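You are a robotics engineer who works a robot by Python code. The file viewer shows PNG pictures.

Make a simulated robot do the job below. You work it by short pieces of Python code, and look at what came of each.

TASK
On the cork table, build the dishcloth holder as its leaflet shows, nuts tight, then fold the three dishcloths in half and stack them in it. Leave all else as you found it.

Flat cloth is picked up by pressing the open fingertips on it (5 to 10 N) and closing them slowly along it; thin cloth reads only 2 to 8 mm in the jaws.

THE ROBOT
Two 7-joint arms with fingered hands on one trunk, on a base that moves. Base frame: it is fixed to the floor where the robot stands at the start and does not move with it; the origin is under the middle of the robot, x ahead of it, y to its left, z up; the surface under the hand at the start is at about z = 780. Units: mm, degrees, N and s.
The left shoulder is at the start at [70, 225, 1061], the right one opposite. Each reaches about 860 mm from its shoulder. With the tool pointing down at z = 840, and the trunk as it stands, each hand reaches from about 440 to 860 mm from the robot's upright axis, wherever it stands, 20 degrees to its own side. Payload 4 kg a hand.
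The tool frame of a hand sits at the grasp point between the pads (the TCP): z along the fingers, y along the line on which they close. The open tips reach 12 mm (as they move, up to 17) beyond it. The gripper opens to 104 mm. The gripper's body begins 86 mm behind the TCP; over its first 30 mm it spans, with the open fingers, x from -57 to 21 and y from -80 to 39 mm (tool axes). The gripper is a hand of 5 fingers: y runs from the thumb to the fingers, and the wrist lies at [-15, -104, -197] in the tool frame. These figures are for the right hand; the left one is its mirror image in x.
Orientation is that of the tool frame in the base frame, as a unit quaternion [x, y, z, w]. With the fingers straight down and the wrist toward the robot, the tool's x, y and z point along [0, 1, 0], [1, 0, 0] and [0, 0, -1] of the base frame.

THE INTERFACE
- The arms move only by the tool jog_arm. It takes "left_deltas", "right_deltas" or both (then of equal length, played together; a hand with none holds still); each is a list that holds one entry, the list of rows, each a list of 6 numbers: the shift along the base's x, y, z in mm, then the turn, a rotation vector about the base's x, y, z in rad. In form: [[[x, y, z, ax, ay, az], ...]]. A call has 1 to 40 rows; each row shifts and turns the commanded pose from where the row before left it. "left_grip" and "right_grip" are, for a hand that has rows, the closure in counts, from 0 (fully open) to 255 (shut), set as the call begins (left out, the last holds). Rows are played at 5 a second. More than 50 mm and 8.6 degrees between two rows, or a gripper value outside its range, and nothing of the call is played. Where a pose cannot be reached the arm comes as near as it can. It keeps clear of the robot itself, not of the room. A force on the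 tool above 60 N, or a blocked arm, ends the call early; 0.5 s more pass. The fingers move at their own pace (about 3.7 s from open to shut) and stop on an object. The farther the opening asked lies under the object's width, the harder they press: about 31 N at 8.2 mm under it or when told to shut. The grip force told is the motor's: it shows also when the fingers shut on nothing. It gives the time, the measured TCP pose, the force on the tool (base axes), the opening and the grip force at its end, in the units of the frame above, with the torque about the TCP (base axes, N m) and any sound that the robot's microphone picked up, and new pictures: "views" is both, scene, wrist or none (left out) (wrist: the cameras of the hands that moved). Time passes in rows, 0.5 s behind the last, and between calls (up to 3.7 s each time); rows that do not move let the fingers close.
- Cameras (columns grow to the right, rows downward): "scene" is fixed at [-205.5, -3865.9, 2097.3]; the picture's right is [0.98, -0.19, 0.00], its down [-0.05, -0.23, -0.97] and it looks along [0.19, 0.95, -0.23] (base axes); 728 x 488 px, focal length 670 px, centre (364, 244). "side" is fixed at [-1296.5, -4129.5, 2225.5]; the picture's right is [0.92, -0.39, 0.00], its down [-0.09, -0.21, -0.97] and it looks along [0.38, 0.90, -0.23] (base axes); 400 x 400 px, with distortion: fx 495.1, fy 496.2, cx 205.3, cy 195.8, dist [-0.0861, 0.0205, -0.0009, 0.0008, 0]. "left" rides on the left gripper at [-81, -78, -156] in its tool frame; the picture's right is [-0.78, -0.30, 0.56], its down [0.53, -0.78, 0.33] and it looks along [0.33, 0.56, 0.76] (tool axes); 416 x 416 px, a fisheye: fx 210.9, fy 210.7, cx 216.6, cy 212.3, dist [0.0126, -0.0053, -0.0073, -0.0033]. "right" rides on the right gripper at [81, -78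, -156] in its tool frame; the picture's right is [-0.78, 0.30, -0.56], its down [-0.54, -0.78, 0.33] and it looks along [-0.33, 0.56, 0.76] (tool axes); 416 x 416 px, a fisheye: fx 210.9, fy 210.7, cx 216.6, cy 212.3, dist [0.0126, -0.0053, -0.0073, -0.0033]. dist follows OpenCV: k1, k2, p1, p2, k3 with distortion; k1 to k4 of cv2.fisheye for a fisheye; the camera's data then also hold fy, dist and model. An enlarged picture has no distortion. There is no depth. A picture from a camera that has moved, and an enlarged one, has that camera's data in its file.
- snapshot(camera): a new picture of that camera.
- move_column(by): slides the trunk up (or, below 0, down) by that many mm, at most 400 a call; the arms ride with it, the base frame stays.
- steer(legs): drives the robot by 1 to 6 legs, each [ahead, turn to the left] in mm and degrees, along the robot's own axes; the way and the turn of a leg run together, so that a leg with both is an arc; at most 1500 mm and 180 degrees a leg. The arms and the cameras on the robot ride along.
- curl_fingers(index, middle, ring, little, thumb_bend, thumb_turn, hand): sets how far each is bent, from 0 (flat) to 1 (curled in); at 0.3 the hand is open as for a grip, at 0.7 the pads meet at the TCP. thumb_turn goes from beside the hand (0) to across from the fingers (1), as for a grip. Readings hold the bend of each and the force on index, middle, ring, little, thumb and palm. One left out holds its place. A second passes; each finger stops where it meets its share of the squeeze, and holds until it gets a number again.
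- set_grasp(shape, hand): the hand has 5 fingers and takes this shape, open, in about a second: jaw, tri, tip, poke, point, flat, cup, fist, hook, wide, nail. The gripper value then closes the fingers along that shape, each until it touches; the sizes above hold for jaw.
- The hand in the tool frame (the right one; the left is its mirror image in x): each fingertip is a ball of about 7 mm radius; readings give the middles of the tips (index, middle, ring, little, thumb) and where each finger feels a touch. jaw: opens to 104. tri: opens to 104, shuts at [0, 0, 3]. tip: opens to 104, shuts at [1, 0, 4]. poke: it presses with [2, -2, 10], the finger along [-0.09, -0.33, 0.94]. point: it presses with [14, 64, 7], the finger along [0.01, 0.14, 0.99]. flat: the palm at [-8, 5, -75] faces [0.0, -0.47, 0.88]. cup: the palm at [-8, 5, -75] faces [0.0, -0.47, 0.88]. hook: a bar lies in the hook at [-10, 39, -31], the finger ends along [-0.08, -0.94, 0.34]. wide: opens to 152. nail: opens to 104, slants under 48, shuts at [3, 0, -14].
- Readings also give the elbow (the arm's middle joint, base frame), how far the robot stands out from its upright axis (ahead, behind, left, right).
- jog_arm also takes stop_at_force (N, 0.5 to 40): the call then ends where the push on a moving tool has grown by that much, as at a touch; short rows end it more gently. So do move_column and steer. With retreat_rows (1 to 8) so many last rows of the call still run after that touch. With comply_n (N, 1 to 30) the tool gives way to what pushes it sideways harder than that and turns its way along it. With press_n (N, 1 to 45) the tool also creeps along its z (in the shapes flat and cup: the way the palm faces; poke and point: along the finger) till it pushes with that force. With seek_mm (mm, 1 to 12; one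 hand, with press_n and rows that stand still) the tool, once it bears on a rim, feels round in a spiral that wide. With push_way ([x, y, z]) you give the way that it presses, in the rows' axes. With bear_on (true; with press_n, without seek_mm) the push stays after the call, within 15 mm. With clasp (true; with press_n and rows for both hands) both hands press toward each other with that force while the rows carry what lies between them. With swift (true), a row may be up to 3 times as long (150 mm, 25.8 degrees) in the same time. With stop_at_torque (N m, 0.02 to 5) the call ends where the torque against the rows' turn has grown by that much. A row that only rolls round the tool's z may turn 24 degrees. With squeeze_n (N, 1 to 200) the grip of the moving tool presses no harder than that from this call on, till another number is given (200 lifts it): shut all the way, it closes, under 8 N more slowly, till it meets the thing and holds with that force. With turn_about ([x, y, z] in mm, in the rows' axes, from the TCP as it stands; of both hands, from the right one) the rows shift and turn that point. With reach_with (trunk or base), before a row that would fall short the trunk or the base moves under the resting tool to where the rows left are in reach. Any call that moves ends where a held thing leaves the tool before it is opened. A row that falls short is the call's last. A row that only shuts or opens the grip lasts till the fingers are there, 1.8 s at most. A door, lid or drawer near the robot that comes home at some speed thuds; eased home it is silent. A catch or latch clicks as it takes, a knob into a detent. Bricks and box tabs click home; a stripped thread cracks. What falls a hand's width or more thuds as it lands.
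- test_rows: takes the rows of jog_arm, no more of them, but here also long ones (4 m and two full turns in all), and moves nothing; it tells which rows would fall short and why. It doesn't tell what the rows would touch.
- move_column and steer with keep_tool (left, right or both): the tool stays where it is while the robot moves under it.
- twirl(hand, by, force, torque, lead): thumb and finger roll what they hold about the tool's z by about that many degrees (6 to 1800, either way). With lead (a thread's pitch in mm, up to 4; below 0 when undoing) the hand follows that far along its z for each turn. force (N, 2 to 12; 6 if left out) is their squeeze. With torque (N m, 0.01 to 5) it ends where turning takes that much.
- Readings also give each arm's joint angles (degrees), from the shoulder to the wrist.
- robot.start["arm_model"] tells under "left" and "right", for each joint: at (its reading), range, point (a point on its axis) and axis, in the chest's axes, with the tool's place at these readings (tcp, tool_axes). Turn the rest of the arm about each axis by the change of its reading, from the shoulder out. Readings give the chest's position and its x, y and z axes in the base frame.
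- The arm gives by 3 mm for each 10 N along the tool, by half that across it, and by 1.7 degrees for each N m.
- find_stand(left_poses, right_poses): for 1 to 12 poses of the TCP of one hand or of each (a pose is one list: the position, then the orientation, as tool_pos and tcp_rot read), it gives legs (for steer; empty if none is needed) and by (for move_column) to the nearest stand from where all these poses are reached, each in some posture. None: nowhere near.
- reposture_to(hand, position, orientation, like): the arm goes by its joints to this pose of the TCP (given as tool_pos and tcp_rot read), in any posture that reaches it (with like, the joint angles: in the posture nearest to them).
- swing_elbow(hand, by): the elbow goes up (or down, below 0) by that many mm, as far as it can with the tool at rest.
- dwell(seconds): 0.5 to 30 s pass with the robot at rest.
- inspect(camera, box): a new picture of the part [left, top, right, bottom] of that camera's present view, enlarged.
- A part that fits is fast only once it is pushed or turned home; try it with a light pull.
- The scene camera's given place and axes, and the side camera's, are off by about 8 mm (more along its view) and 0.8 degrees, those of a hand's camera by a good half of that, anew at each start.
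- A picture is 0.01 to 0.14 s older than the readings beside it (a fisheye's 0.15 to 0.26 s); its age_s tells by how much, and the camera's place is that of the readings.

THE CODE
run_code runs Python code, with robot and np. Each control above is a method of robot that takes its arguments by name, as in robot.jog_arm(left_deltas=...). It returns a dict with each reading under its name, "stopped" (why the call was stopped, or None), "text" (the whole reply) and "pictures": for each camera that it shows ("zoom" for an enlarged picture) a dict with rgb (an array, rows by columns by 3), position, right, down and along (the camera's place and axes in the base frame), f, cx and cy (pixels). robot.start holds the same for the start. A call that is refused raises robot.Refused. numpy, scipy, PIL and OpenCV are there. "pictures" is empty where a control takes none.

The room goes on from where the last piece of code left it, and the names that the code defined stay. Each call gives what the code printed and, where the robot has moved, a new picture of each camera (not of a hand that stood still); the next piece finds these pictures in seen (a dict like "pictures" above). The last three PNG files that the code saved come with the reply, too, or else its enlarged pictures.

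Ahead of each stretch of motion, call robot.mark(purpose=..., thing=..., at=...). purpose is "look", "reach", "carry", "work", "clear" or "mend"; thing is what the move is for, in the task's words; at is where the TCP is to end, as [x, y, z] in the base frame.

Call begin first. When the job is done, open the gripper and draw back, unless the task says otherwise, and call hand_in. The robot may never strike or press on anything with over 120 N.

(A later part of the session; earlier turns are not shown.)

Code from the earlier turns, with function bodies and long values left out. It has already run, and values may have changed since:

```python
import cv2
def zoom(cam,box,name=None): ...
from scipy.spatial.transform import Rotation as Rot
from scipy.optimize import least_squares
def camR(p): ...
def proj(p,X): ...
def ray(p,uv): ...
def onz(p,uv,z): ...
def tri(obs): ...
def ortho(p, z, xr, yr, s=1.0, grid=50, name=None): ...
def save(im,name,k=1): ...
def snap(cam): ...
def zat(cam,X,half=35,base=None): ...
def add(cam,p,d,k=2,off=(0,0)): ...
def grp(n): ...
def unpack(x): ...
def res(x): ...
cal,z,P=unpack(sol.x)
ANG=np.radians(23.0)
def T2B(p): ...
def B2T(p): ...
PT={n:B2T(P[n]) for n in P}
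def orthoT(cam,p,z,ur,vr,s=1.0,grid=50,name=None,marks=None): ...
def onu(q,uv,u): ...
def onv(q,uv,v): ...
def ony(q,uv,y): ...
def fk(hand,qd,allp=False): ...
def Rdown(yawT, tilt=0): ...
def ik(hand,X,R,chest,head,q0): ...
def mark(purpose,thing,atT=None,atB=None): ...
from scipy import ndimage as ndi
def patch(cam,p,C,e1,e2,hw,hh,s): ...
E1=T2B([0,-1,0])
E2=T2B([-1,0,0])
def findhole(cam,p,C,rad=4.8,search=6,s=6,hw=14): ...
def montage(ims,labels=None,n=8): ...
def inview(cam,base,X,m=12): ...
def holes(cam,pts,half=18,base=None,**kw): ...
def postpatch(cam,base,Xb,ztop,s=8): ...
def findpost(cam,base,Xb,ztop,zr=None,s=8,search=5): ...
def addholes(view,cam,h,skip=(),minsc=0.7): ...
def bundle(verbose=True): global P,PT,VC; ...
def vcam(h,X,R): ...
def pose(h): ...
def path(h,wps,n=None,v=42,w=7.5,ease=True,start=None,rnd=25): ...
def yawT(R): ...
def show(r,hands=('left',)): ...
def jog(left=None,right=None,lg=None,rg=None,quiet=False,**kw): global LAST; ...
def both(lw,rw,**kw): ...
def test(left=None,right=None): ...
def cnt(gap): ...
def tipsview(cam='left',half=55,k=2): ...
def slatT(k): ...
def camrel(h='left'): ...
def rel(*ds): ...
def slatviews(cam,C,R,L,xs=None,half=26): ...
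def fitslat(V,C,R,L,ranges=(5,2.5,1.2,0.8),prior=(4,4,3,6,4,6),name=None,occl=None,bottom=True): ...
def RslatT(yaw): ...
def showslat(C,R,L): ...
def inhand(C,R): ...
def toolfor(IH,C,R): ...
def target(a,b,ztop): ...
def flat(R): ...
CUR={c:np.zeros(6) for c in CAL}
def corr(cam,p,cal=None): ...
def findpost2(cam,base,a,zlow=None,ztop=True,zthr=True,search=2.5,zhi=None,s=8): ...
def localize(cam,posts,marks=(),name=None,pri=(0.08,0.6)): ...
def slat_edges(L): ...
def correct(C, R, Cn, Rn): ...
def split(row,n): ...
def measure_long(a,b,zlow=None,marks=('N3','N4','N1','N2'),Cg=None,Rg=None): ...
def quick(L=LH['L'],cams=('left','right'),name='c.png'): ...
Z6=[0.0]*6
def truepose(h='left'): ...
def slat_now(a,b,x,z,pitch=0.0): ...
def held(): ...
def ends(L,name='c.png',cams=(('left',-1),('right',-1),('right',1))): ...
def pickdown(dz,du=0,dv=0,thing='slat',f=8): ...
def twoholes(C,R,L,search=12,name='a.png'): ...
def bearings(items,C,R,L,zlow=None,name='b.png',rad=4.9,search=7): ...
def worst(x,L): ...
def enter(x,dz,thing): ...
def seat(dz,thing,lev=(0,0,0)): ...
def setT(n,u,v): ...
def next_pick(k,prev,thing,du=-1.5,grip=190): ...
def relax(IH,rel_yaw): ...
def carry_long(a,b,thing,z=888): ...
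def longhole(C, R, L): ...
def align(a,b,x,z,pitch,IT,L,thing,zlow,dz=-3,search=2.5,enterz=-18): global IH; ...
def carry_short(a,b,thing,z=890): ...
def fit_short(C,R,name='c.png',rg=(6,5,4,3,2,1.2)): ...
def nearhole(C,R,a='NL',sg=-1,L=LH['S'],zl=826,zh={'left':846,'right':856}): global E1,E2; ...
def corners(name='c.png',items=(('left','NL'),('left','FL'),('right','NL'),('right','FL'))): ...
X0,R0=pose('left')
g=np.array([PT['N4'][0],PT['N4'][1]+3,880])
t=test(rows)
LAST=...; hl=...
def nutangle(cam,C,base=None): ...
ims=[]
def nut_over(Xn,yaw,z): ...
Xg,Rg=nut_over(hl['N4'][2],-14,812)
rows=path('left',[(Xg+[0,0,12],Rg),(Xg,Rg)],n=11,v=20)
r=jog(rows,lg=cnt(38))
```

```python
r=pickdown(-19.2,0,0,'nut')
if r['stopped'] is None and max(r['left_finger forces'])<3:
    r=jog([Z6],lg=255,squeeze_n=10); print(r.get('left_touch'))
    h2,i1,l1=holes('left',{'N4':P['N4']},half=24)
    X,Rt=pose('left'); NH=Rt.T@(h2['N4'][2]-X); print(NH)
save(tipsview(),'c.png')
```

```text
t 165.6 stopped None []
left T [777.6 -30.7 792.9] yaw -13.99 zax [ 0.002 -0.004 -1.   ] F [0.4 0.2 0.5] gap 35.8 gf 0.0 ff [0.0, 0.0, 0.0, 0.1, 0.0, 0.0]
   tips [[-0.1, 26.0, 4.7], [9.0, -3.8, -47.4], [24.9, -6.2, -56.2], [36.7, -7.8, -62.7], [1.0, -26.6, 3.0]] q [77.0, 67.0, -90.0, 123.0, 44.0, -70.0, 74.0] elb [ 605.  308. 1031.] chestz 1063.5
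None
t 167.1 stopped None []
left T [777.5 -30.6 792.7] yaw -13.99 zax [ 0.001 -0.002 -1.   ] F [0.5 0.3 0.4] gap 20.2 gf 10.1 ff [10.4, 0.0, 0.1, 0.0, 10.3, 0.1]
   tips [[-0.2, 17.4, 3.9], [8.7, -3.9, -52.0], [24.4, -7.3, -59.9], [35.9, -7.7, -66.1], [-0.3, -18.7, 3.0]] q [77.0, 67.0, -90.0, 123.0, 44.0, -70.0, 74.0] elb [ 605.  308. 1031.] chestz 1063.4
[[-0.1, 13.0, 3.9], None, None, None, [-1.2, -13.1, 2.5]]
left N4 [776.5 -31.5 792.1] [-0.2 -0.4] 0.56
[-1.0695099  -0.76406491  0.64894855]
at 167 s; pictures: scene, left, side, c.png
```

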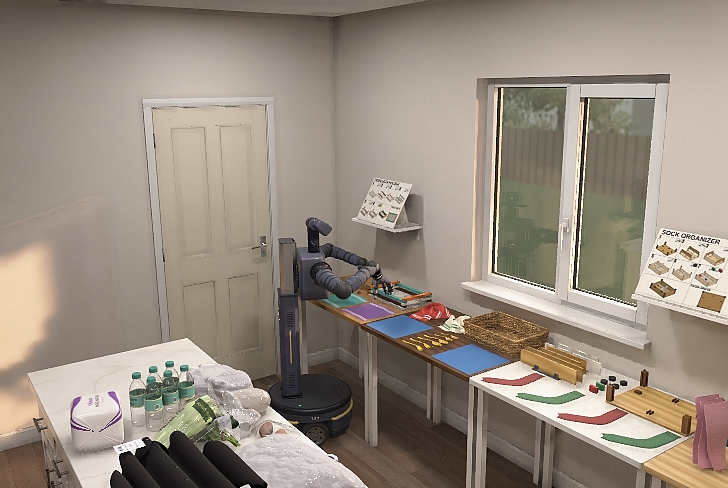

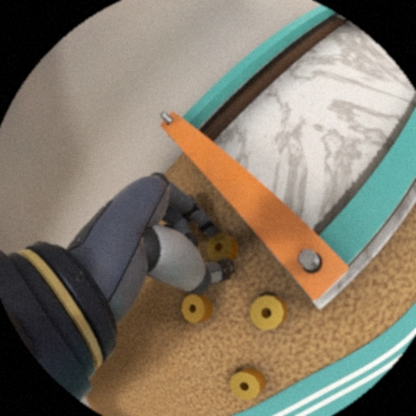

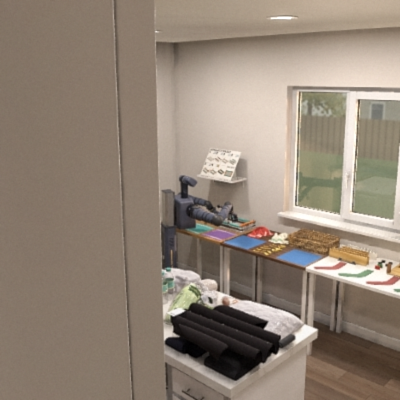

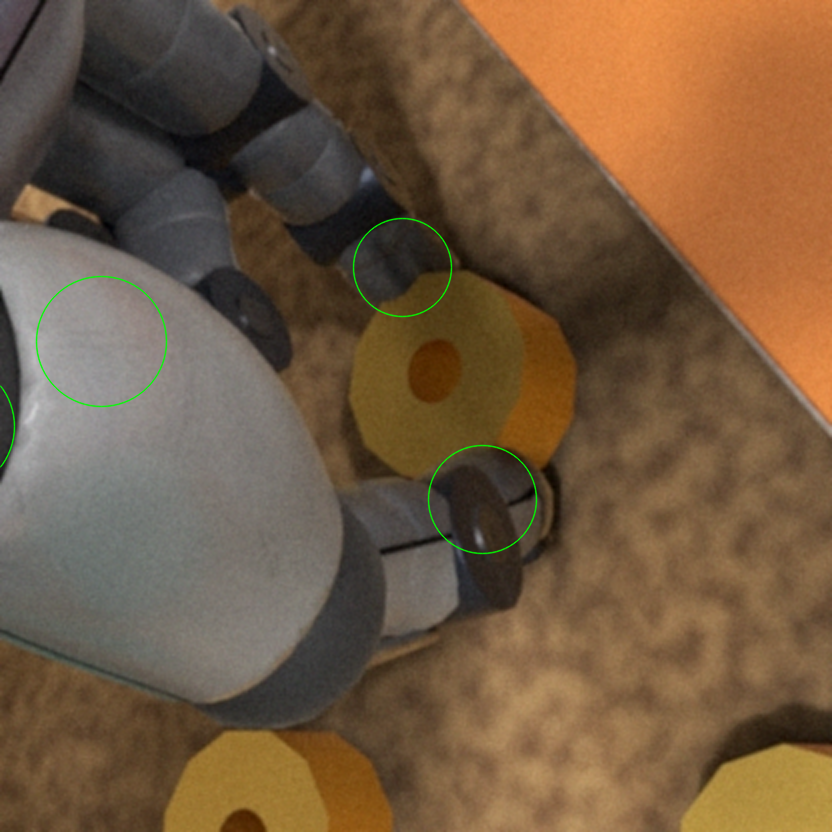

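```python
Xb=T2B([972,-205,1150])
pa=zat('right',Xb,18); pb=zat('scene',Xb,12)
save(np.hstack([cv2.resize(pa['rgb'],(488,488)),pb['rgb']]),'a.png')
pw=zoom('scene',[326,340,346,362]); save(pw['rgb'],'b.png')
```

```text
at 167 s; pictures: a.png, b.png
```

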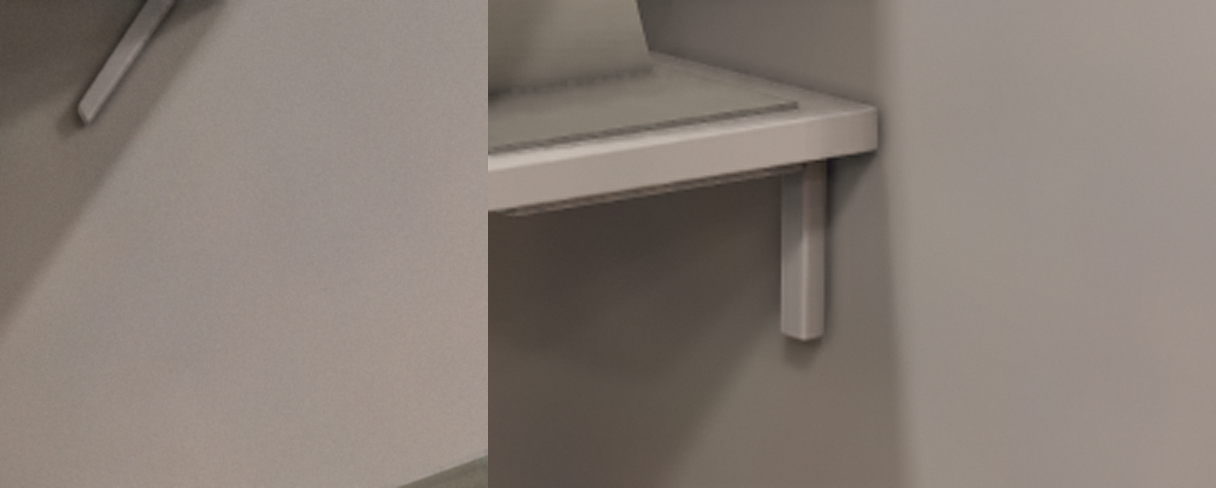

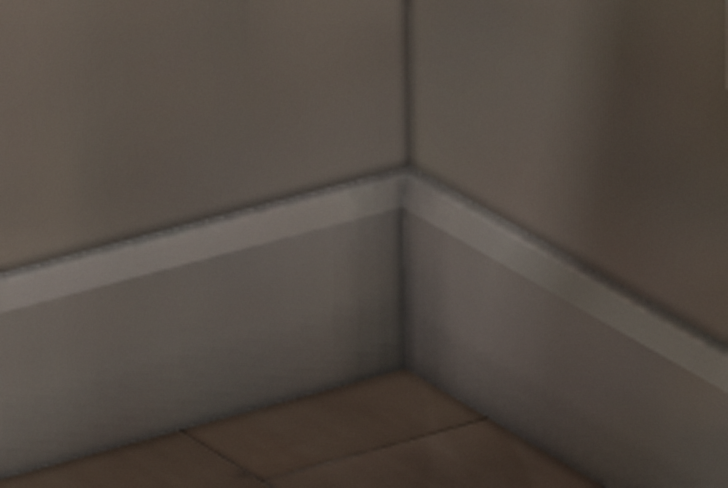

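```python
k=416/488
X,e=tri([(corr('right',pa),(87*k,124*k)),(corr('scene',pb),(804-488,339))]); print('bracket front corner',B2T(X),e)
print('back corner',onv(corr('scene',pb),(823-488,334),B2T(X)[1]))
print('shelf back',onv(corr('scene',pb),(877-488,150),-249))
print(B2T(onz(corr('scene',pw),(405,368),0)))
```

```text
bracket front corner [ 949.78955899 -228.50459387 1148.34549188] [array([ 0.7, -2. ]), array([1.3, 2.5])]
back corner [ 958.86608594 -228.50459387 1150.17702944]
shelf back [ 968.81595522 -249.         1227.62757824]
[948.050916   754.72108935   0.        ]
at 167 s; pictures: none, as the robot has not moved
```

```python
def nut_carry(a,yaw,z=905,via=None):
    X0,R0=pose('left'); R=Rdown(yaw); Xt=P['t'+a].copy(); Xt[2]=z; Xt=Xt-R@NH
    w=[(np.r_[X0[:2],880],None)]+(via or [])+[(Xt+(X0-Xt)*[0.2,0.2,0]+[0,0,8],R),(Xt,R)]
    rows=path('left',w,v=36); t=test(rows)
    if t['text'].startswith('every row'):
        mark('carry','nut',atB=Xt); return jog(rows)
def findtip(cam,p,C,rad=2.95,search=4,s=12,hw=10):
    im=patch(cam,p,C,E1,E2,hw,hw,s); g=ndi.gaussian_filter(im.astype(float),(2,2,0))
    th=np.linspace(0,2*np.pi,48,endpoint=False)
    def score(c):
        def ring(r): return np.stack([ndi.map_coordinates(g[...,k],[(c[1]+hw+r*np.sin(th))*s-0.5,(c[0]+hw+r*np.cos(th))*s-0.5],order=1,mode='nearest') for k in range(3)],-1)
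        inner=ring(rad-0.45); d=np.linalg.norm(ring(rad+0.35)-inner,axis=1)
        return np.mean(np.sqrt(np.minimum(d,50)))-0.8*np.sqrt(np.linalg.norm(np.vstack([inner,ring(rad/2)]).std(0)))
    best=max(((score((a,b)),a,b) for a in np.arange(-search,search+.1,0.25) for b in np.arange(-search,search+.1,0.25)))
    from scipy.optimize import minimize
    c=minimize(lambda c:-score(c),best[1:],method='Nelder-Mead',options=dict(xatol=0.01,initial_simplex=np.array(best[1:])+np.array([[0,0],[.15,0],[0,.15]]))).x
    X=C+c[0]*E1+c[1]*E2; vis=im.copy(); cv2.circle(vis,(int(((c[0]+hw)*s-.5)*16),int(((c[1]+hw)*s-.5)*16)),int(rad*s*16),(0,255,0),1,cv2.LINE_AA,4)
    return proj(corr(cam,p),X),X,score(c),vis
def nut_stereo(a,name='b.png',cams=('left','right')):
    X,Rt=pose('left'); H=X+Rt@NH; obs=[]; ims=[]; raw=[]; SH_={}
    for cam in cams:
        CUR[cam]=np.zeros(6); base=snap(cam); qb=corr(cam,base); half=20 if cam=='left' else 12
        p=zat(cam,P['t'+a],half,qb); uv,Xp,sc,v1=findtip(cam,p,P['t'+a]); d=Xp-P['t'+a]; SH_[cam]=d
        p2=zat(cam,H,half+4,qb); uv2,Xh,sc2,v2=findhole(cam,p2,H+d,4.2,search=6,s=7,hw=17)
        q=corr(cam,p2); q['position']=q['position']-d; obs.append((q,uv2)); ims+=[v1,v2]; raw+=[p['rgb'],p2['rgb']]
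        print(cam,'tip shift',B2T(d)[:2].round(2),round(sc,2),'hole',B2T(Xh-d-P['t'+a]).round(2),round(sc2,2))
    Xn,e=tri(obs); off=B2T(Xn-P['t'+a]); print('nut top from post tip',off.round(2),e)
    save(np.vstack([montage([cv2.resize(i,(300,300)) for i in ims]),montage([cv2.resize(i,(300,300)) for i in raw])]),name)
    return off
r=nut_carry('FL',-10)
```

```text
every row is in reach
left fingertips at the last pose, as now bent (base frame): [[873.0, 275.0, 902.0], [851.0, 279.0, 958.0], [844.0, 294.0, 966.0], [841.0, 305.0, 972.0], [838.0, 267.0, 903.0]]
t 169.4 stopped None []
left T [894.  -84.8 905.5] yaw -10.09 zax [ 0.001 -0.002 -1.   ] F [-0.3  1.2 -0.2] gap 19.9 gf 9.7 ff [10.0, 0.0, 0.0, 0.1, 10.0, 0.0]
   tips [[-0.2, 17.4, 3.9], [9.0, -2.9, -59.2], [24.7, -3.9, -66.2], [36.6, -6.3, -69.7], [-0.3, -18.7, 3.0]] q [89.0, 50.0, -82.0, 95.0, 58.0, -78.0, 59.0] elb [ 659.  226. 1063.] chestz 1063.6
at 169 s; pictures: scene, left, side
```

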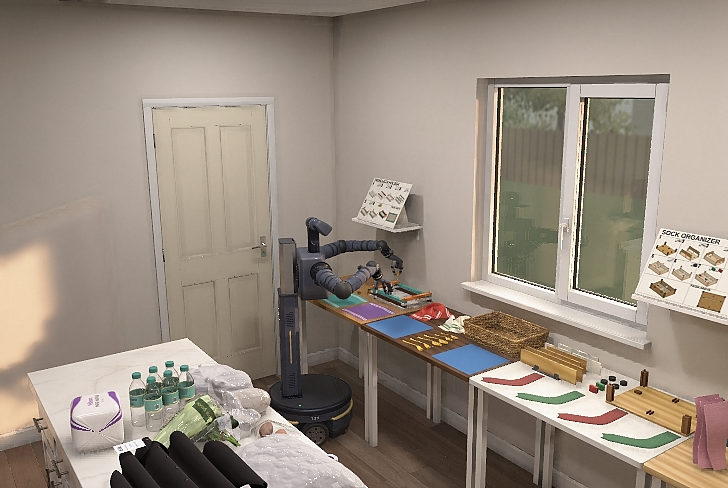

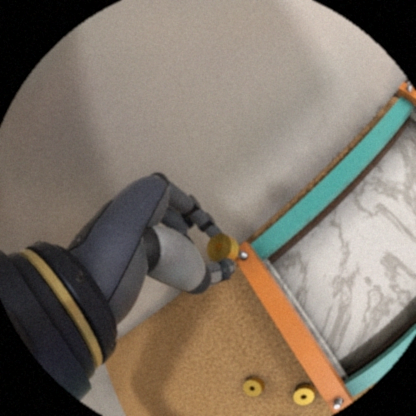

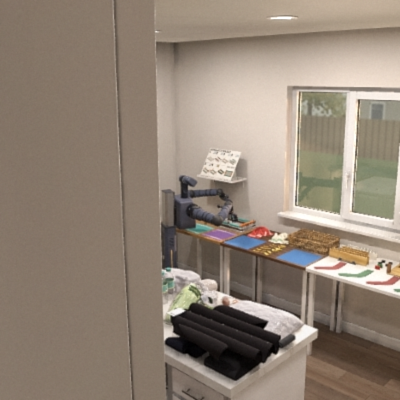

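```python
off=nut_stereo('FL')
```

```text
left tip shift [3.34 1.28] 1.64 hole [ 4.55 -6.02 40.65] 0.25
right tip shift [2.42 1.42] 1.37 hole [-3.75 -0.9  40.65] 0.62
nut top from post tip [ 2.78 -1.94 39.42] [array([-11.4,  32.8]), array([10.1,  9.1])]
at 169 s; pictures: b.png
```

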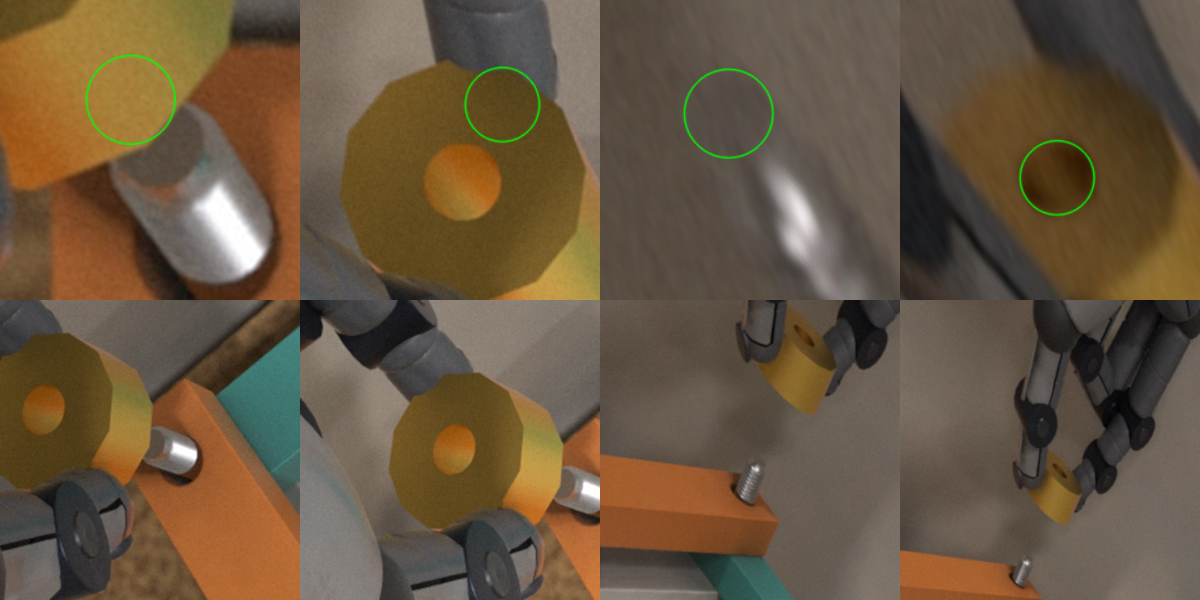

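```python
from scipy.optimize import minimize
def findcirc(cam,p,C,rad,search=3,s=10,hw=17,w=0.45,cap=60,e1=None,e2=None):
    e1=E1 if e1 is None else e1; e2=E2 if e2 is None else e2
    im=patch(cam,p,C,e1,e2,hw,hw,s); g=ndi.gaussian_filter(im.astype(float),(s*0.15,s*0.15,0))
    th=np.linspace(0,2*np.pi,48,endpoint=False)
    def score(c):
        def ring(r): return np.stack([ndi.map_coordinates(g[...,k],[(c[1]+hw+r*np.sin(th))*s-0.5,(c[0]+hw+r*np.cos(th))*s-0.5],order=1,mode='nearest') for k in range(3)],-1)
        return np.mean(np.sqrt(np.minimum(np.linalg.norm(ring(rad+w)-ring(rad-w),axis=1),cap)))
    best=max(((score((a,b)),a,b) for a in np.arange(-search,search+.1,0.4) for b in np.arange(-search,search+.1,0.4)))
    c=minimize(lambda c:-score(c),best[1:],method='Nelder-Mead',options=dict(xatol=0.01,initial_simplex=np.array(best[1:])+np.array([[0,0],[.2,0],[0,.2]]))).x
    X=C+c[0]*e1+c[1]*e2; vis=im.copy()
    for t in th[::2]: cv2.circle(vis,(int(((c[0]+hw+rad*np.cos(t))*s-.5)*16),int(((c[1]+hw+rad*np.sin(t))*s-.5)*16)),14,(0,255,0),-1,cv2.LINE_AA,4)
    return proj(corr(cam,p),X),X,score(c),vis
def posttip(cam,a,base,use_top=True,search=2.5,s=16):
    # fits the threaded end: two side edges, the foot of the thread, the far rim of the tip
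    T=P['t'+a]; C=T-[0,0,6]; p=zat(cam,C,20 if cam=='left' else 12,corr(cam,base)); q=corr(cam,p)
    d=C-q['position']; te=-d[2]/np.hypot(d[0],d[1]); e1=np.array([d[1],-d[0],0]); e1/=np.linalg.norm(e1)
    hw,hh=9,15; im=patch(cam,p,C,e1,np.array([0,0,-1.]),hw,hh,s); g=ndi.gaussian_filter(im.astype(float),(2,2,0))
    pts=[]
    for sg in (-1,1):
        for z in np.linspace(-3,-11.5,12): pts.append((sg*3.85,z,sg,0,1))
    for t in np.linspace(-1.1,1.1,14):
        n=np.array([te*np.sin(t),-np.cos(t)]); n/=np.linalg.norm(n); pts.append((3.85*np.sin(t),-13.2-te*3.85*np.cos(t),n[0],n[1],1))
        if use_top: pts.append((2.95*np.sin(t),te*2.95*np.cos(t),n[0],-n[1],1))
    pts=np.array(pts)
    def sm(l,z): return np.stack([ndi.map_coordinates(g[...,k],[(hh-(z+6))*s-.5,(l+hw)*s-.5],order=1,mode='nearest') for k in range(3)],-1)
    def score(c):
        l=pts[:,0]+c[0]; z=pts[:,1]+c[1]
        return np.mean(np.sqrt(np.minimum(np.linalg.norm(sm(l+.3*pts[:,2],z+.3*pts[:,3])-sm(l-.3*pts[:,2],z-.3*pts[:,3]),axis=1),60)))
    _,c0,c1=max((score((x,y)),x,y) for x in np.arange(-search,search+.01,0.1) for y in np.arange(-search,search+.01,0.2))
    vis=im.copy()
    for l,z,*_ in pts: cv2.circle(vis,(int((l+c0+hw)*s),int((hh-(z+c1+6))*s)),1,(0,255,0),-1)
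    return e1*c0+np.array([0,0,c1]),vis,(round(c0,2),round(c1,2))
def nut_stereo(a,name='b.png',top=(False,True),search=3.5):
    X,Rt=pose('left'); H=X+Rt@NH; obs=[]; ims=[]
    for cam,ut in zip(('left','right'),top):
        CUR[cam]=np.zeros(6); base=snap(cam); qb=corr(cam,base); half=20 if cam=='left' else 12
        d,v1,c=posttip(cam,a,base,ut)
        p2=zat(cam,H,half+4,qb); uv2,Xh,sc2,v2=findcirc(cam,p2,H+d,4.25,search=search if cam=='left' else 7,s=12,hw=18)
        q=corr(cam,p2); q['position']=q['position']-d; obs.append((q,uv2)); ims+=[v1,v2]
        print(cam,'tip shift',c,'hole',B2T(Xh-d-P['t'+a]).round(2),round(sc2,2))
    Xn,e=tri(obs); off=B2T(Xn-P['t'+a]); print('nut top from post tip',off.round(2),e)
    save(np.hstack([np.pad(i,((0,480-i.shape[0]),(0,0),(0,0))) for i in ims]),name)
    return off
off=nut_stereo('FL')
```

```text
left tip shift (np.float64(0.7), np.float64(-0.3)) hole [-1.09  0.48 40.65] 6.94
right tip shift (np.float64(0.0), np.float64(0.7)) hole [-3.4  -0.79 40.65] 5.25
nut top from post tip [-0.56  0.94 39.68] [array([-0.3,  0.6]), array([0.2, 0.2])]
at 169 s; pictures: b.png
```

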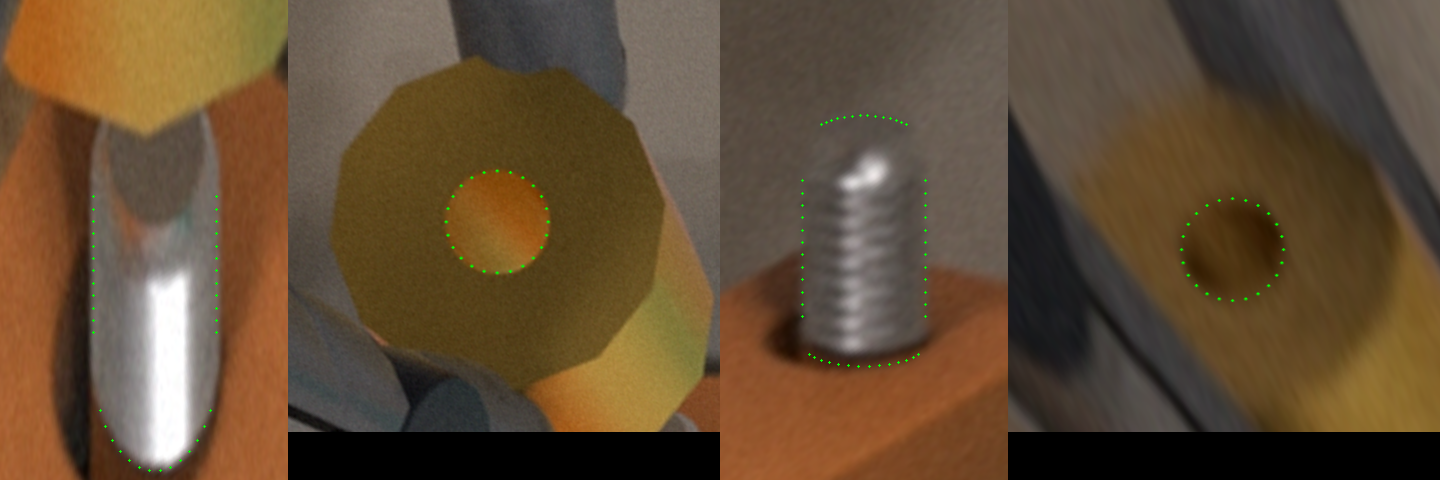

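```python
NHT=13.6
def nut_edges():
    E=[]; Z=np.array([0,0,1.]); ap=13.6; hs=ap*np.tan(np.radians(15))
    for k in range(12):
        a=np.radians(30*k); n=np.array([np.cos(a),np.sin(a),0]); t=np.array([-n[1],n[0],0])
        a2=a+np.radians(30); n2=np.array([np.cos(a2),np.sin(a2),0])
        for s_ in (-2.4,0,2.4):
            E.append((n*ap+t*s_,t,Z,n,1)); E.append((n*ap+t*s_-Z*NHT,t,-Z,n,1))
        for z in (-3,-7,-11): E.append((n*ap+t*hs+Z*z,Z,n,n2,-1))
    for t in np.linspace(0,2*np.pi,24,endpoint=False):
        E.append(([4.25*np.cos(t),4.25*np.sin(t),0],[-np.sin(t),np.cos(t),0],Z,Z,1))
    return [np.array([e[k] for e in E],float) for k in range(5)]
def fingers_hide(q,X):
    Xt,Rt=pose('left'); hid=np.zeros(len(X),bool); tips=LAST['left_fingertips']
    for tip,up,rad in ((tips[0],[0,0.55,-0.83],8.0),(tips[4],[0,-0.45,-0.89],10.0)):
        for s_ in np.arange(0,40,4):
            c=Xt+Rt@(np.array(tip)+s_*np.array(up)); d=X-q['position']; L=np.linalg.norm(d,axis=1); d=d/L[:,None]
            t=d@(c-q['position']); dist=np.linalg.norm(c-q['position']-t[:,None]*d,axis=1)
            hid|=(dist<rad+0.08*s_)&(t<L+4)
    return hid
def fitnut(V,C,R,ranges=(2.5,2,1.5,1,0.7),prior=(2,2,2,5,5,15)):
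    Pt,Tn,NA,NB,Wt=nut_edges(); C0,R0=C.copy(),R.copy(); x=np.zeros(6)
    def ps(x): return C0+R0@x[:3],R0@Rot.from_rotvec(np.radians(x[3:])).as_matrix()
    Gs=[ndi.gaussian_filter(q['rgb'].astype(float),(1.2,1.2,0)) for q in V]
    def vis(q,C,R):
        X=C+Pt@R.T; d=q['position']-X; d/=np.linalg.norm(d,axis=1)[:,None]
        a=((NA@R.T)*d).sum(1); b=((NB@R.T)*d).sum(1)
        return X,np.where(Wt<0,a*b<0,(a>0.1)|(b>0.1))&~fingers_hide(q,X)
    for rg in ranges:
        C,R=ps(x); M=[]
        for q,g in zip(V,Gs):
            X,ok=vis(q,C,R); idx=np.where(ok)[0]; uv=proj(q,X[idx])
            t=proj(q,X[idx]+0.5*Tn[idx]@R.T)-uv; t/=np.linalg.norm(t,axis=1)[:,None]; n=np.stack([-t[:,1],t[:,0]],1)
            sc=q['f']/((X[idx]-q['position'])@camR(q)[2]); ss=np.linspace(-1,1,41); off=ss[None]*np.maximum(rg*sc,1.5)[:,None]
            def samp(o,tt):
                c=uv[:,None]+o[...,None]*n[:,None]+tt*t[:,None]-0.5
                return np.stack([ndi.map_coordinates(g[...,k],[c[...,1],c[...,0]],order=1,mode='nearest') for k in range(3)],-1)
            gr=np.linalg.norm(sum(samp(off+1,tt)-samp(off-1,tt) for tt in (-1.5,0,1.5))/3,axis=-1)
            k=(gr*np.exp(-ss**2*0.7)).argmax(1); ar=np.arange(len(idx)); good=(gr[ar,k]>5)&(k>0)&(k<40)
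            M.append((q,idx[good],(uv+off[ar,k][:,None]*n)[good],n[good],sc[good]))
        def rs(x):
            C,R=ps(x); return np.concatenate([((proj(q,C+Pt[i]@R.T)-u)*n).sum(1)/np.maximum(0.15*sc,0.7) for q,i,u,n,sc in M]+[x/np.array(prior)])
        s=least_squares(rs,x,loss='cauchy',f_scale=max(1,rg*1.5)); x=s.x
    C,R=ps(x); ims=[]
    for q in V:
        X,ok=vis(q,C,R); k=2; im=cv2.resize(q['rgb'],None,fx=k,fy=k,interpolation=cv2.INTER_CUBIC)
        for u in proj(q,X[ok])*k: cv2.circle(im,(int((u[0]-.5)*16),int((u[1]-.5)*16)),16,(0,255,0),-1,cv2.LINE_AA,4)
        c=(proj(q,C-R[:,2]*6)*k).astype(int); c=np.clip(c,240,im.shape[0]-240); ims.append(im[c[1]-240:c[1]+240,c[0]-240:c[0]+240])
    return C,R,np.median(abs(s.fun)),ims
def nut_measure(a,top=(False,True),name='b.png',ang0=None):
    X,Rt=pose('left'); H=X+Rt@NH; V=[]; ims=[]
    for cam,ut in zip(('left','right'),top):
        CUR[cam]=np.zeros(6); base=snap(cam); qb=corr(cam,base)
        d,v1,c=posttip(cam,a,base,ut); ims.append(v1); print(cam,'tip shift',[float(k) for k in c])
        q=corr(cam,zat(cam,H-[0,0,6],28 if cam=='left' else 11,qb)); q['position']=q['position']-d; V.append(q)
    res_=[fitnut(V,H,Rot.from_euler('z',ANG+np.radians(yawT(Rt)+an)).as_matrix()) for an in (-10,0,10)]
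    C,R,m,i2=min(res_,key=lambda t:t[2])
    B=C-R[:,2]*NHT
    print('med',round(m,2),'top',B2T(C-P['t'+a]).round(2),'axis',B2T(R[:,2]).round(3),'bottom',B2T(B-P['t'+a]).round(2))
    save(np.hstack(ims+i2),name); return B2T(B-P['t'+a]),R[:,2],B
off,ax,B=nut_measure('FL')
```

```text
left tip shift [0.7, -0.3]
right tip shift [0.0, 0.7]
med 0.41 top [-0.64  0.89 39.7 ] axis [ 0.001 -0.007  1.   ] bottom [-0.65  0.99 26.1 ]
at 169 s; pictures: b.png
```

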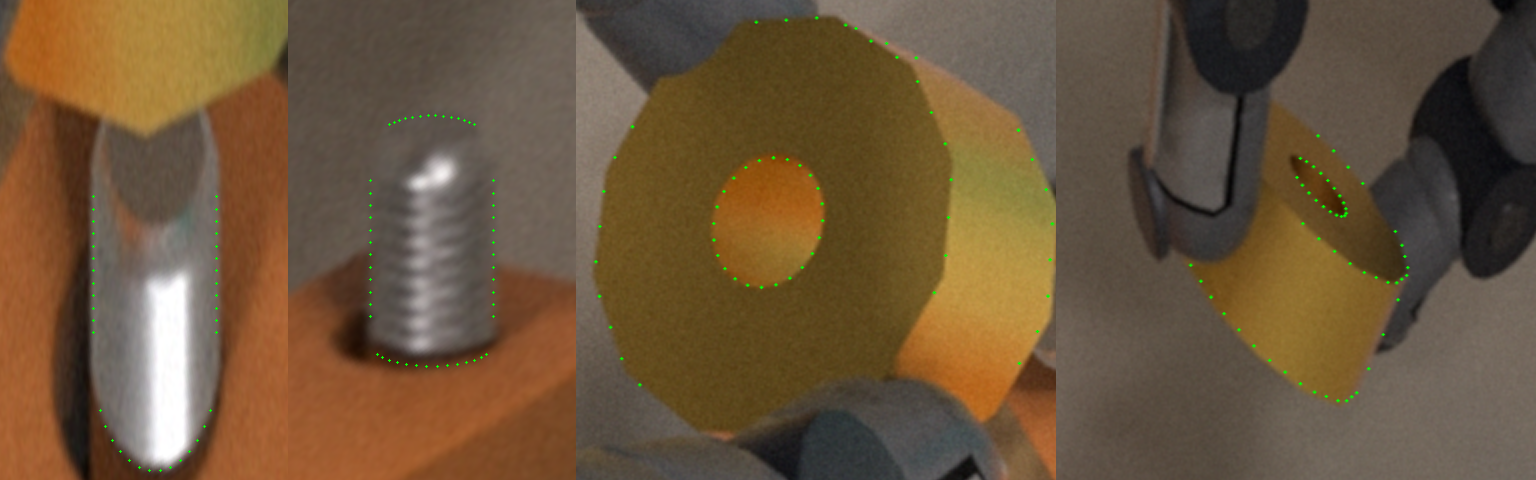

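```python
def nut_down(off,extra=2.0):
    X,_=pose('left'); dz=-(off[2]+extra); mark('carry','nut',atB=X+T2B([-off[0],-off[1],dz]))
    k=max(1,int(np.ceil((-dz-7)/5)))
    return jog(rel(*([(-off[0]/k,-off[1]/k,(dz+7)/k)]*k+[(0,0,-2.5),(0,0,-2),(0,0,-1.5),(0,0,-1),(0,0,0),(0,0,0)])),stop_at_force=6)
SHIFT={}
def nut_now(a,name='b.png',H=None,shifts=None,angs=(-10,0,10),rg=(2.5,2,1.5,1,0.7)):
    X,Rt=pose('left'); H=X+Rt@NH if H is None else H; V=[]
    for cam in ('left','right'):
        base=snap(cam); q=corr(cam,zat(cam,H-[0,0,6],28 if cam=='left' else 11,corr(cam,base)))
        if shifts: q['position']=q['position']-shifts[cam]
        V.append(q)
    res_=[fitnut(V,H,Rot.from_euler('z',ANG+np.radians(yawT(Rt)+an)).as_matrix(),ranges=rg) for an in angs]
    C,R,m,i2=min(res_,key=lambda t:t[2]); B=C-R[:,2]*NHT; xa=B2T(R[:,0])
    print('med',round(m,2),'top',B2T(C-P['t'+a]).round(2),'axis',B2T(R[:,2]).round(3),'bottom',B2T(B-P['t'+a]).round(2),'ang',(np.degrees(np.arctan2(xa[1],xa[0]))%30).round(1))
    save(np.hstack(i2),name); return C,R
def tipshifts(a,top=(False,True)):
    return {cam:posttip(cam,a,snap(cam),ut)[0] for cam,ut in zip(('left','right'),top)}
sh=tipshifts('FL')
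r=nut_down(off)
C,R=nut_now('FL',shifts=sh)
```

```text
t 171.8 stopped None []
left T [895.8 -85.6 877.4] yaw -10.09 zax [ 0.004 -0.003 -1.   ] F [ 0.4 -0.2  0.1] gap 19.9 gf 10.2 ff [10.1, 0.0, 0.0, 0.0, 10.1, 0.1]
   tips [[-0.2, 17.4, 3.9], [9.0, -2.9, -59.2], [24.7, -3.9, -66.2], [36.6, -6.3, -69.7], [-0.3, -18.7, 3.0]] q [86.0, 50.0, -84.0, 95.0, 56.0, -74.0, 61.0] elb [ 659.  227. 1054.] chestz 1065.0
med 0.24 top [ 0.69 -0.14 11.9 ] axis [ 0.    -0.003  1.   ] bottom [ 0.69 -0.1  -1.7 ] ang 22.1
at 172 s; pictures: scene, left, side, b.png
```

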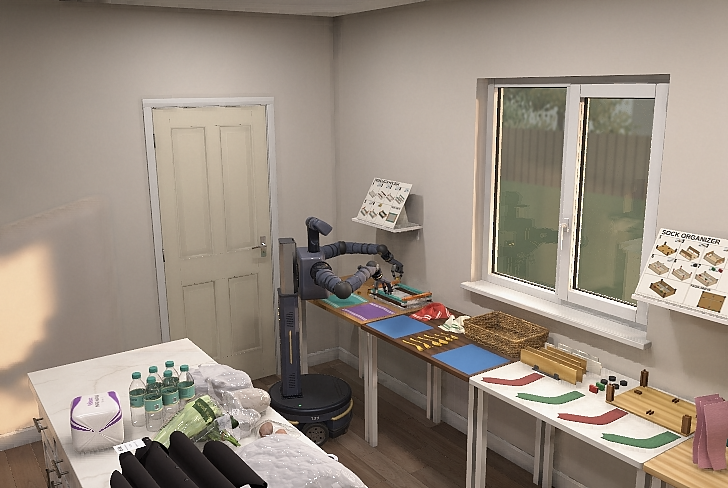

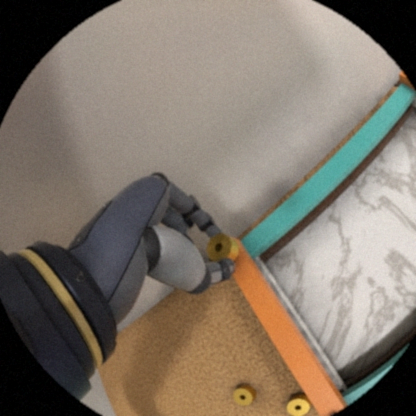

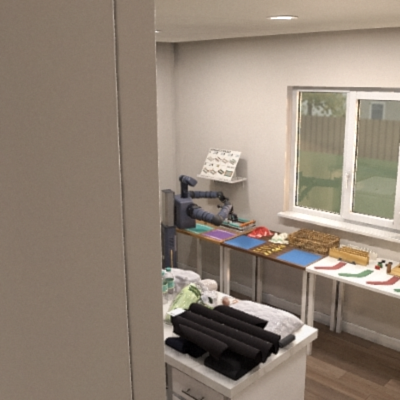

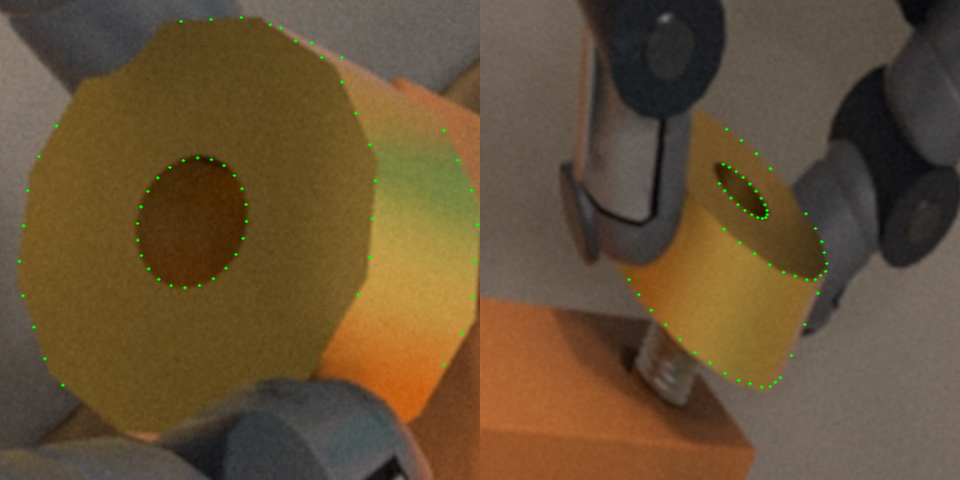

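```python
mark('work','nut',(895.3,-85.6,874))
r=jog(rel((-0.5,0,-0.8),(0,0,-0.8),(0,0,-0.8),(0,0,-0.8),(0,0,0),(0,0,0),(0,0,0)),stop_at_force=5); print(r.get('left_touch'))
C,R=nut_now('FL',shifts=sh)
```

```text
t 173.4 stopped None []
left T [895.1 -86.  874.3] yaw -10.09 zax [ 0.004 -0.003 -1.   ] F [ 0.3  1.3 -0.1] gap 19.3 gf 9.7 ff [10.2, 0.1, 0.0, 0.0, 10.3, 0.0]
   tips [[-0.2, 17.4, 3.9], [9.0, -2.9, -59.2], [24.7, -3.9, -66.2], [36.6, -6.3, -69.7], [-1.5, -18.7, 2.8]] q [86.0, 50.0, -84.0, 95.0, 56.0, -74.0, 61.0] elb [ 659.  227. 1052.] chestz 1065.0
[[-0.1, 13.4, 3.9], None, None, None, [-1.0, -13.3, 3.0]]
med 0.34 top [ 0.04 -0.75  8.67] axis [-0.01  -0.009  1.   ] bottom [ 0.18 -0.62 -4.93] ang 23.3
at 173 s; pictures: scene, left, side, b.png
```

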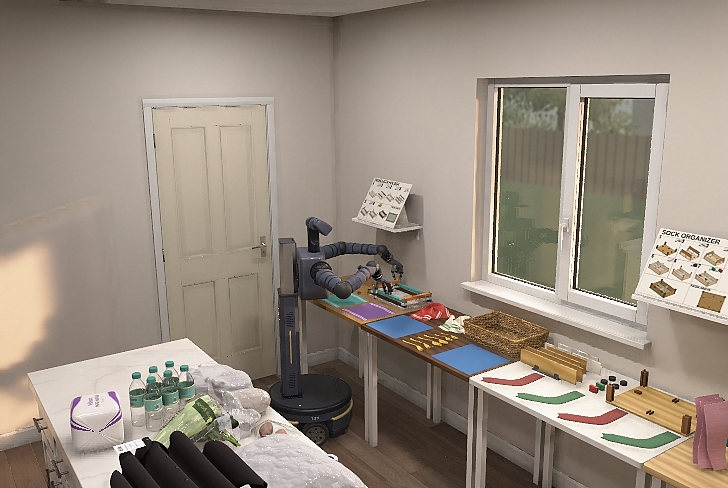

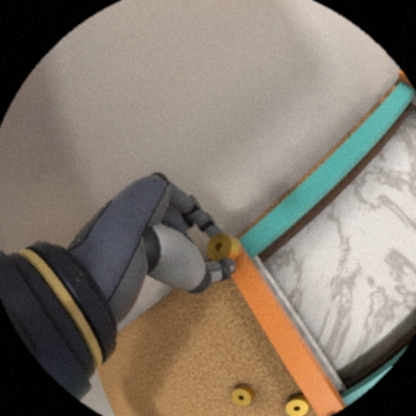

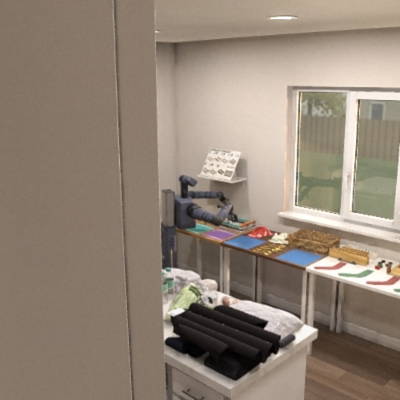

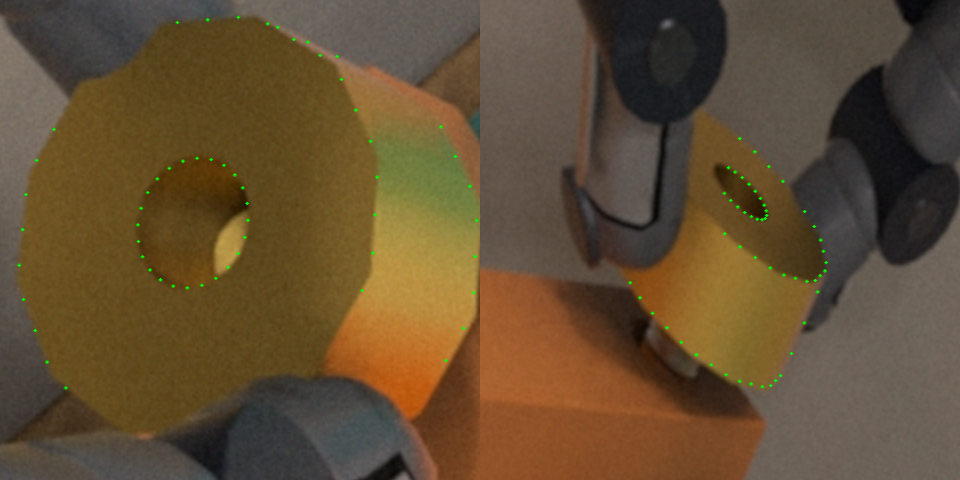

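```python
r=jog(rel(*([(0,0.1,-1)]*6+[(0,0,0)]*2)),stop_at_force=5); print(r.get('left_touch'))
C,R=nut_now('FL',shifts=sh)
```

```text
t 175.2 stopped None []
left T [895.1 -85.2 869.9] yaw -10.09 zax [ 0.004 -0.003 -1.   ] F [0.3 0.5 3.4] gap 19.3 gf 10.1 ff [10.5, 0.1, 0.0, 0.0, 10.5, 0.0]
   tips [[-0.2, 17.4, 3.9], [9.0, -2.9, -59.2], [24.7, -3.9, -66.2], [36.6, -6.3, -69.7], [-1.5, -18.7, 2.8]] q [86.0, 50.0, -84.0, 95.0, 55.0, -74.0, 61.0] elb [ 658.  227. 1050.] chestz 1065.0
[[0.3, 13.2, 3.7], None, None, None, [-1.2, -13.5, 2.6]]
med 0.31 top [ 0.09 -0.05  4.77] axis [-0.002  0.003  1.   ] bottom [ 0.13 -0.09 -8.83] ang 23.4
at 175 s; pictures: scene, left, side, b.png
```

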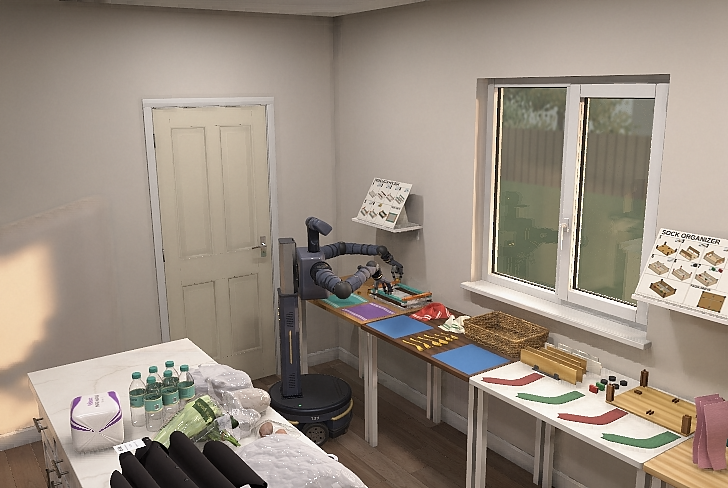

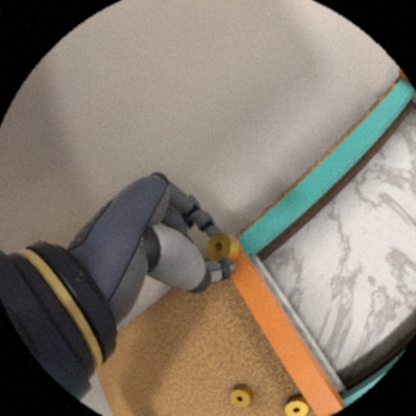

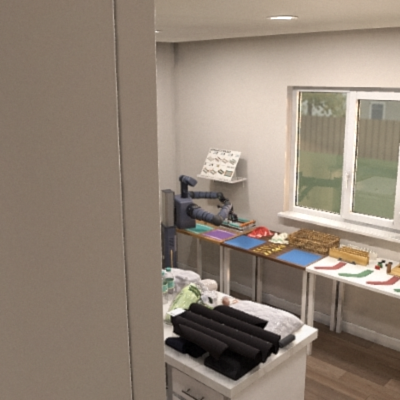

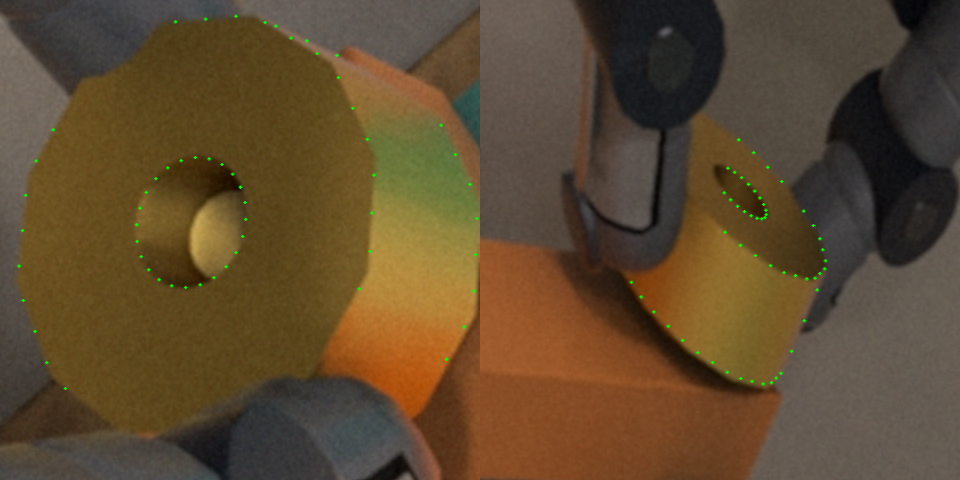

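```python
mark('work','nut',(895.1,-85.2,866))
r=robot.twirl(hand='left',by=360,force=8,torque=0.2,lead=1.25); LAST=r; show(r); print([l for l in r['text'].split('\n') if not l.startswith(('left_','right_'))])
C,R=nut_now('FL',shifts=sh,H=P['tFL']+[0,0,3.6])
```

```text
t 197.7 stopped None []
left T [895.1 -85.1 867.3] yaw -10.09 zax [ 0.004 -0.003 -1.   ] F [-0.2  0.4  0.8] gap 26.9 gf 0.1 ff [0.0, 0.1, 0.0, 0.0, 0.1, 0.0]
   tips [[0.3, 22.4, 4.5], [8.2, -3.3, -52.9], [25.0, -5.5, -60.1], [36.6, -6.9, -64.6], [-0.4, -23.1, 3.1]] q [85.0, 50.0, -84.0, 95.0, 55.0, -74.0, 62.0] elb [ 658.  227. 1049.] chestz 1065.0
['time_s: 197.7', 'trunk travel left (down, up): [-559.0, 381.0]', 'robot x, y, heading: [218.1, -0.7, -0.1]', 'stands out: [680.0, 270.0, 540.0, 620.0]', 'chest position: [221.7, -0.0, 1065.0]', 'chest axes: [[1.0, 0.0001, -0.0001], [-0.0001, 1.0, 0.0], [0.0001, 0.0, 1.0]]', 'fingers rolled: 360.0', 'strokes: 11']
med 0.23 top [0.32 0.15 3.13] axis [-0.005  0.005  1.   ] bottom [  0.39   0.08 -10.47] ang 7.0
at 198 s; pictures: scene, left, side, b.png
```

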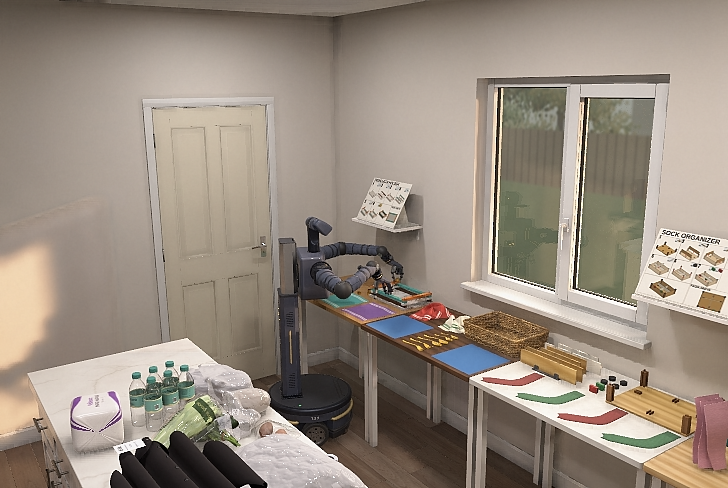

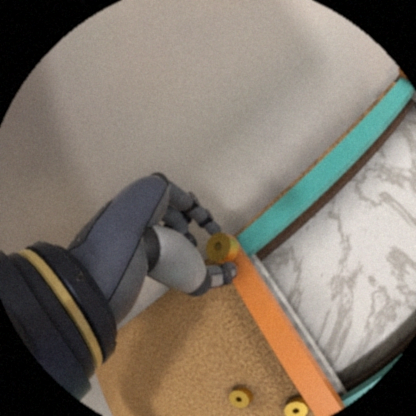

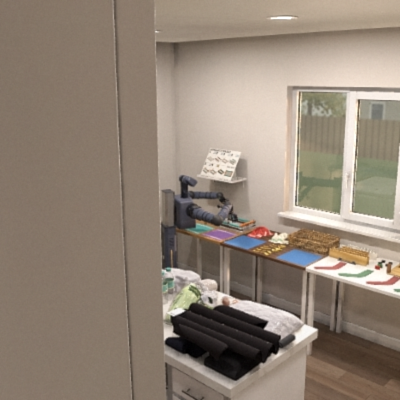

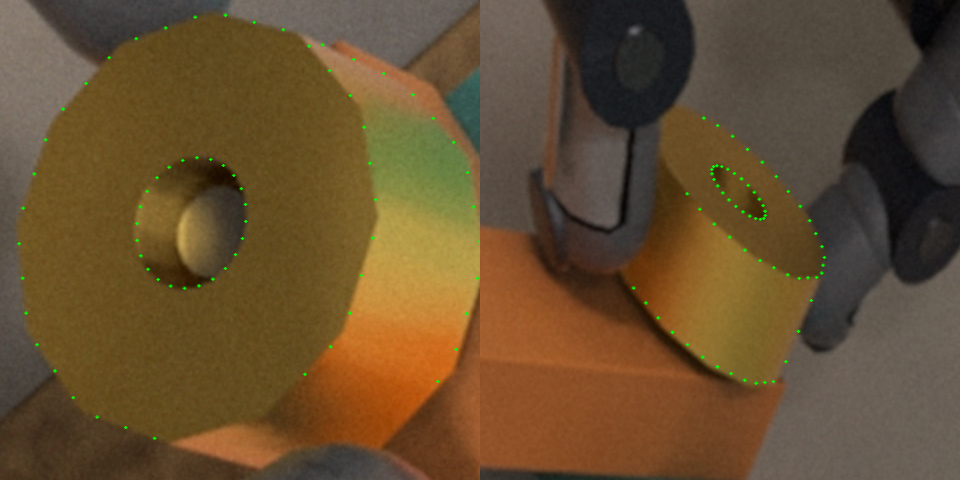

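```python
def twirl(by,torque,force=10,lead=1.5):
    global LAST
    kw=dict(lead=lead) if lead else {}
    r=robot.twirl(hand='left',by=by,force=force,torque=torque,**kw); LAST=r; show(r)
    print([l for l in r['text'].split('\n') if not l.startswith(('left_','right_','chest','trunk','robot x','stands','time'))], r['left_ft_torque']); return r
r=twirl(900,0.3)
C,R=nut_now('FL',shifts=sh,H=P['tFL']+[0,0,1.2])
```

```text
t 257.0 stopped None []
left T [895.  -84.4 863.8] yaw -10.18 zax [ 0.003 -0.001 -1.   ] F [ 0.9  3.  -0.3] gap 25.8 gf 0.1 ff [0.0, 0.1, 0.0, 0.0, 3.1, 0.1]
   tips [[-0.7, 20.7, 5.2], [8.3, -3.4, -50.9], [24.7, -7.5, -58.1], [35.5, -7.7, -65.1], [6.5, -23.4, 3.2]] q [85.0, 50.0, -84.0, 95.0, 55.0, -73.0, 62.0] elb [ 658.  227. 1047.] chestz 1065.0
['fingers rolled: 900.0', 'strokes: 29'] [-0.3, -0.11, -0.26]
med 0.24 top [-0.38 -0.76  1.08] axis [0.002 0.003 1.   ] bottom [ -0.41  -0.8  -12.52] ang 29.9
at 257 s; pictures: scene, left, side, b.png
```

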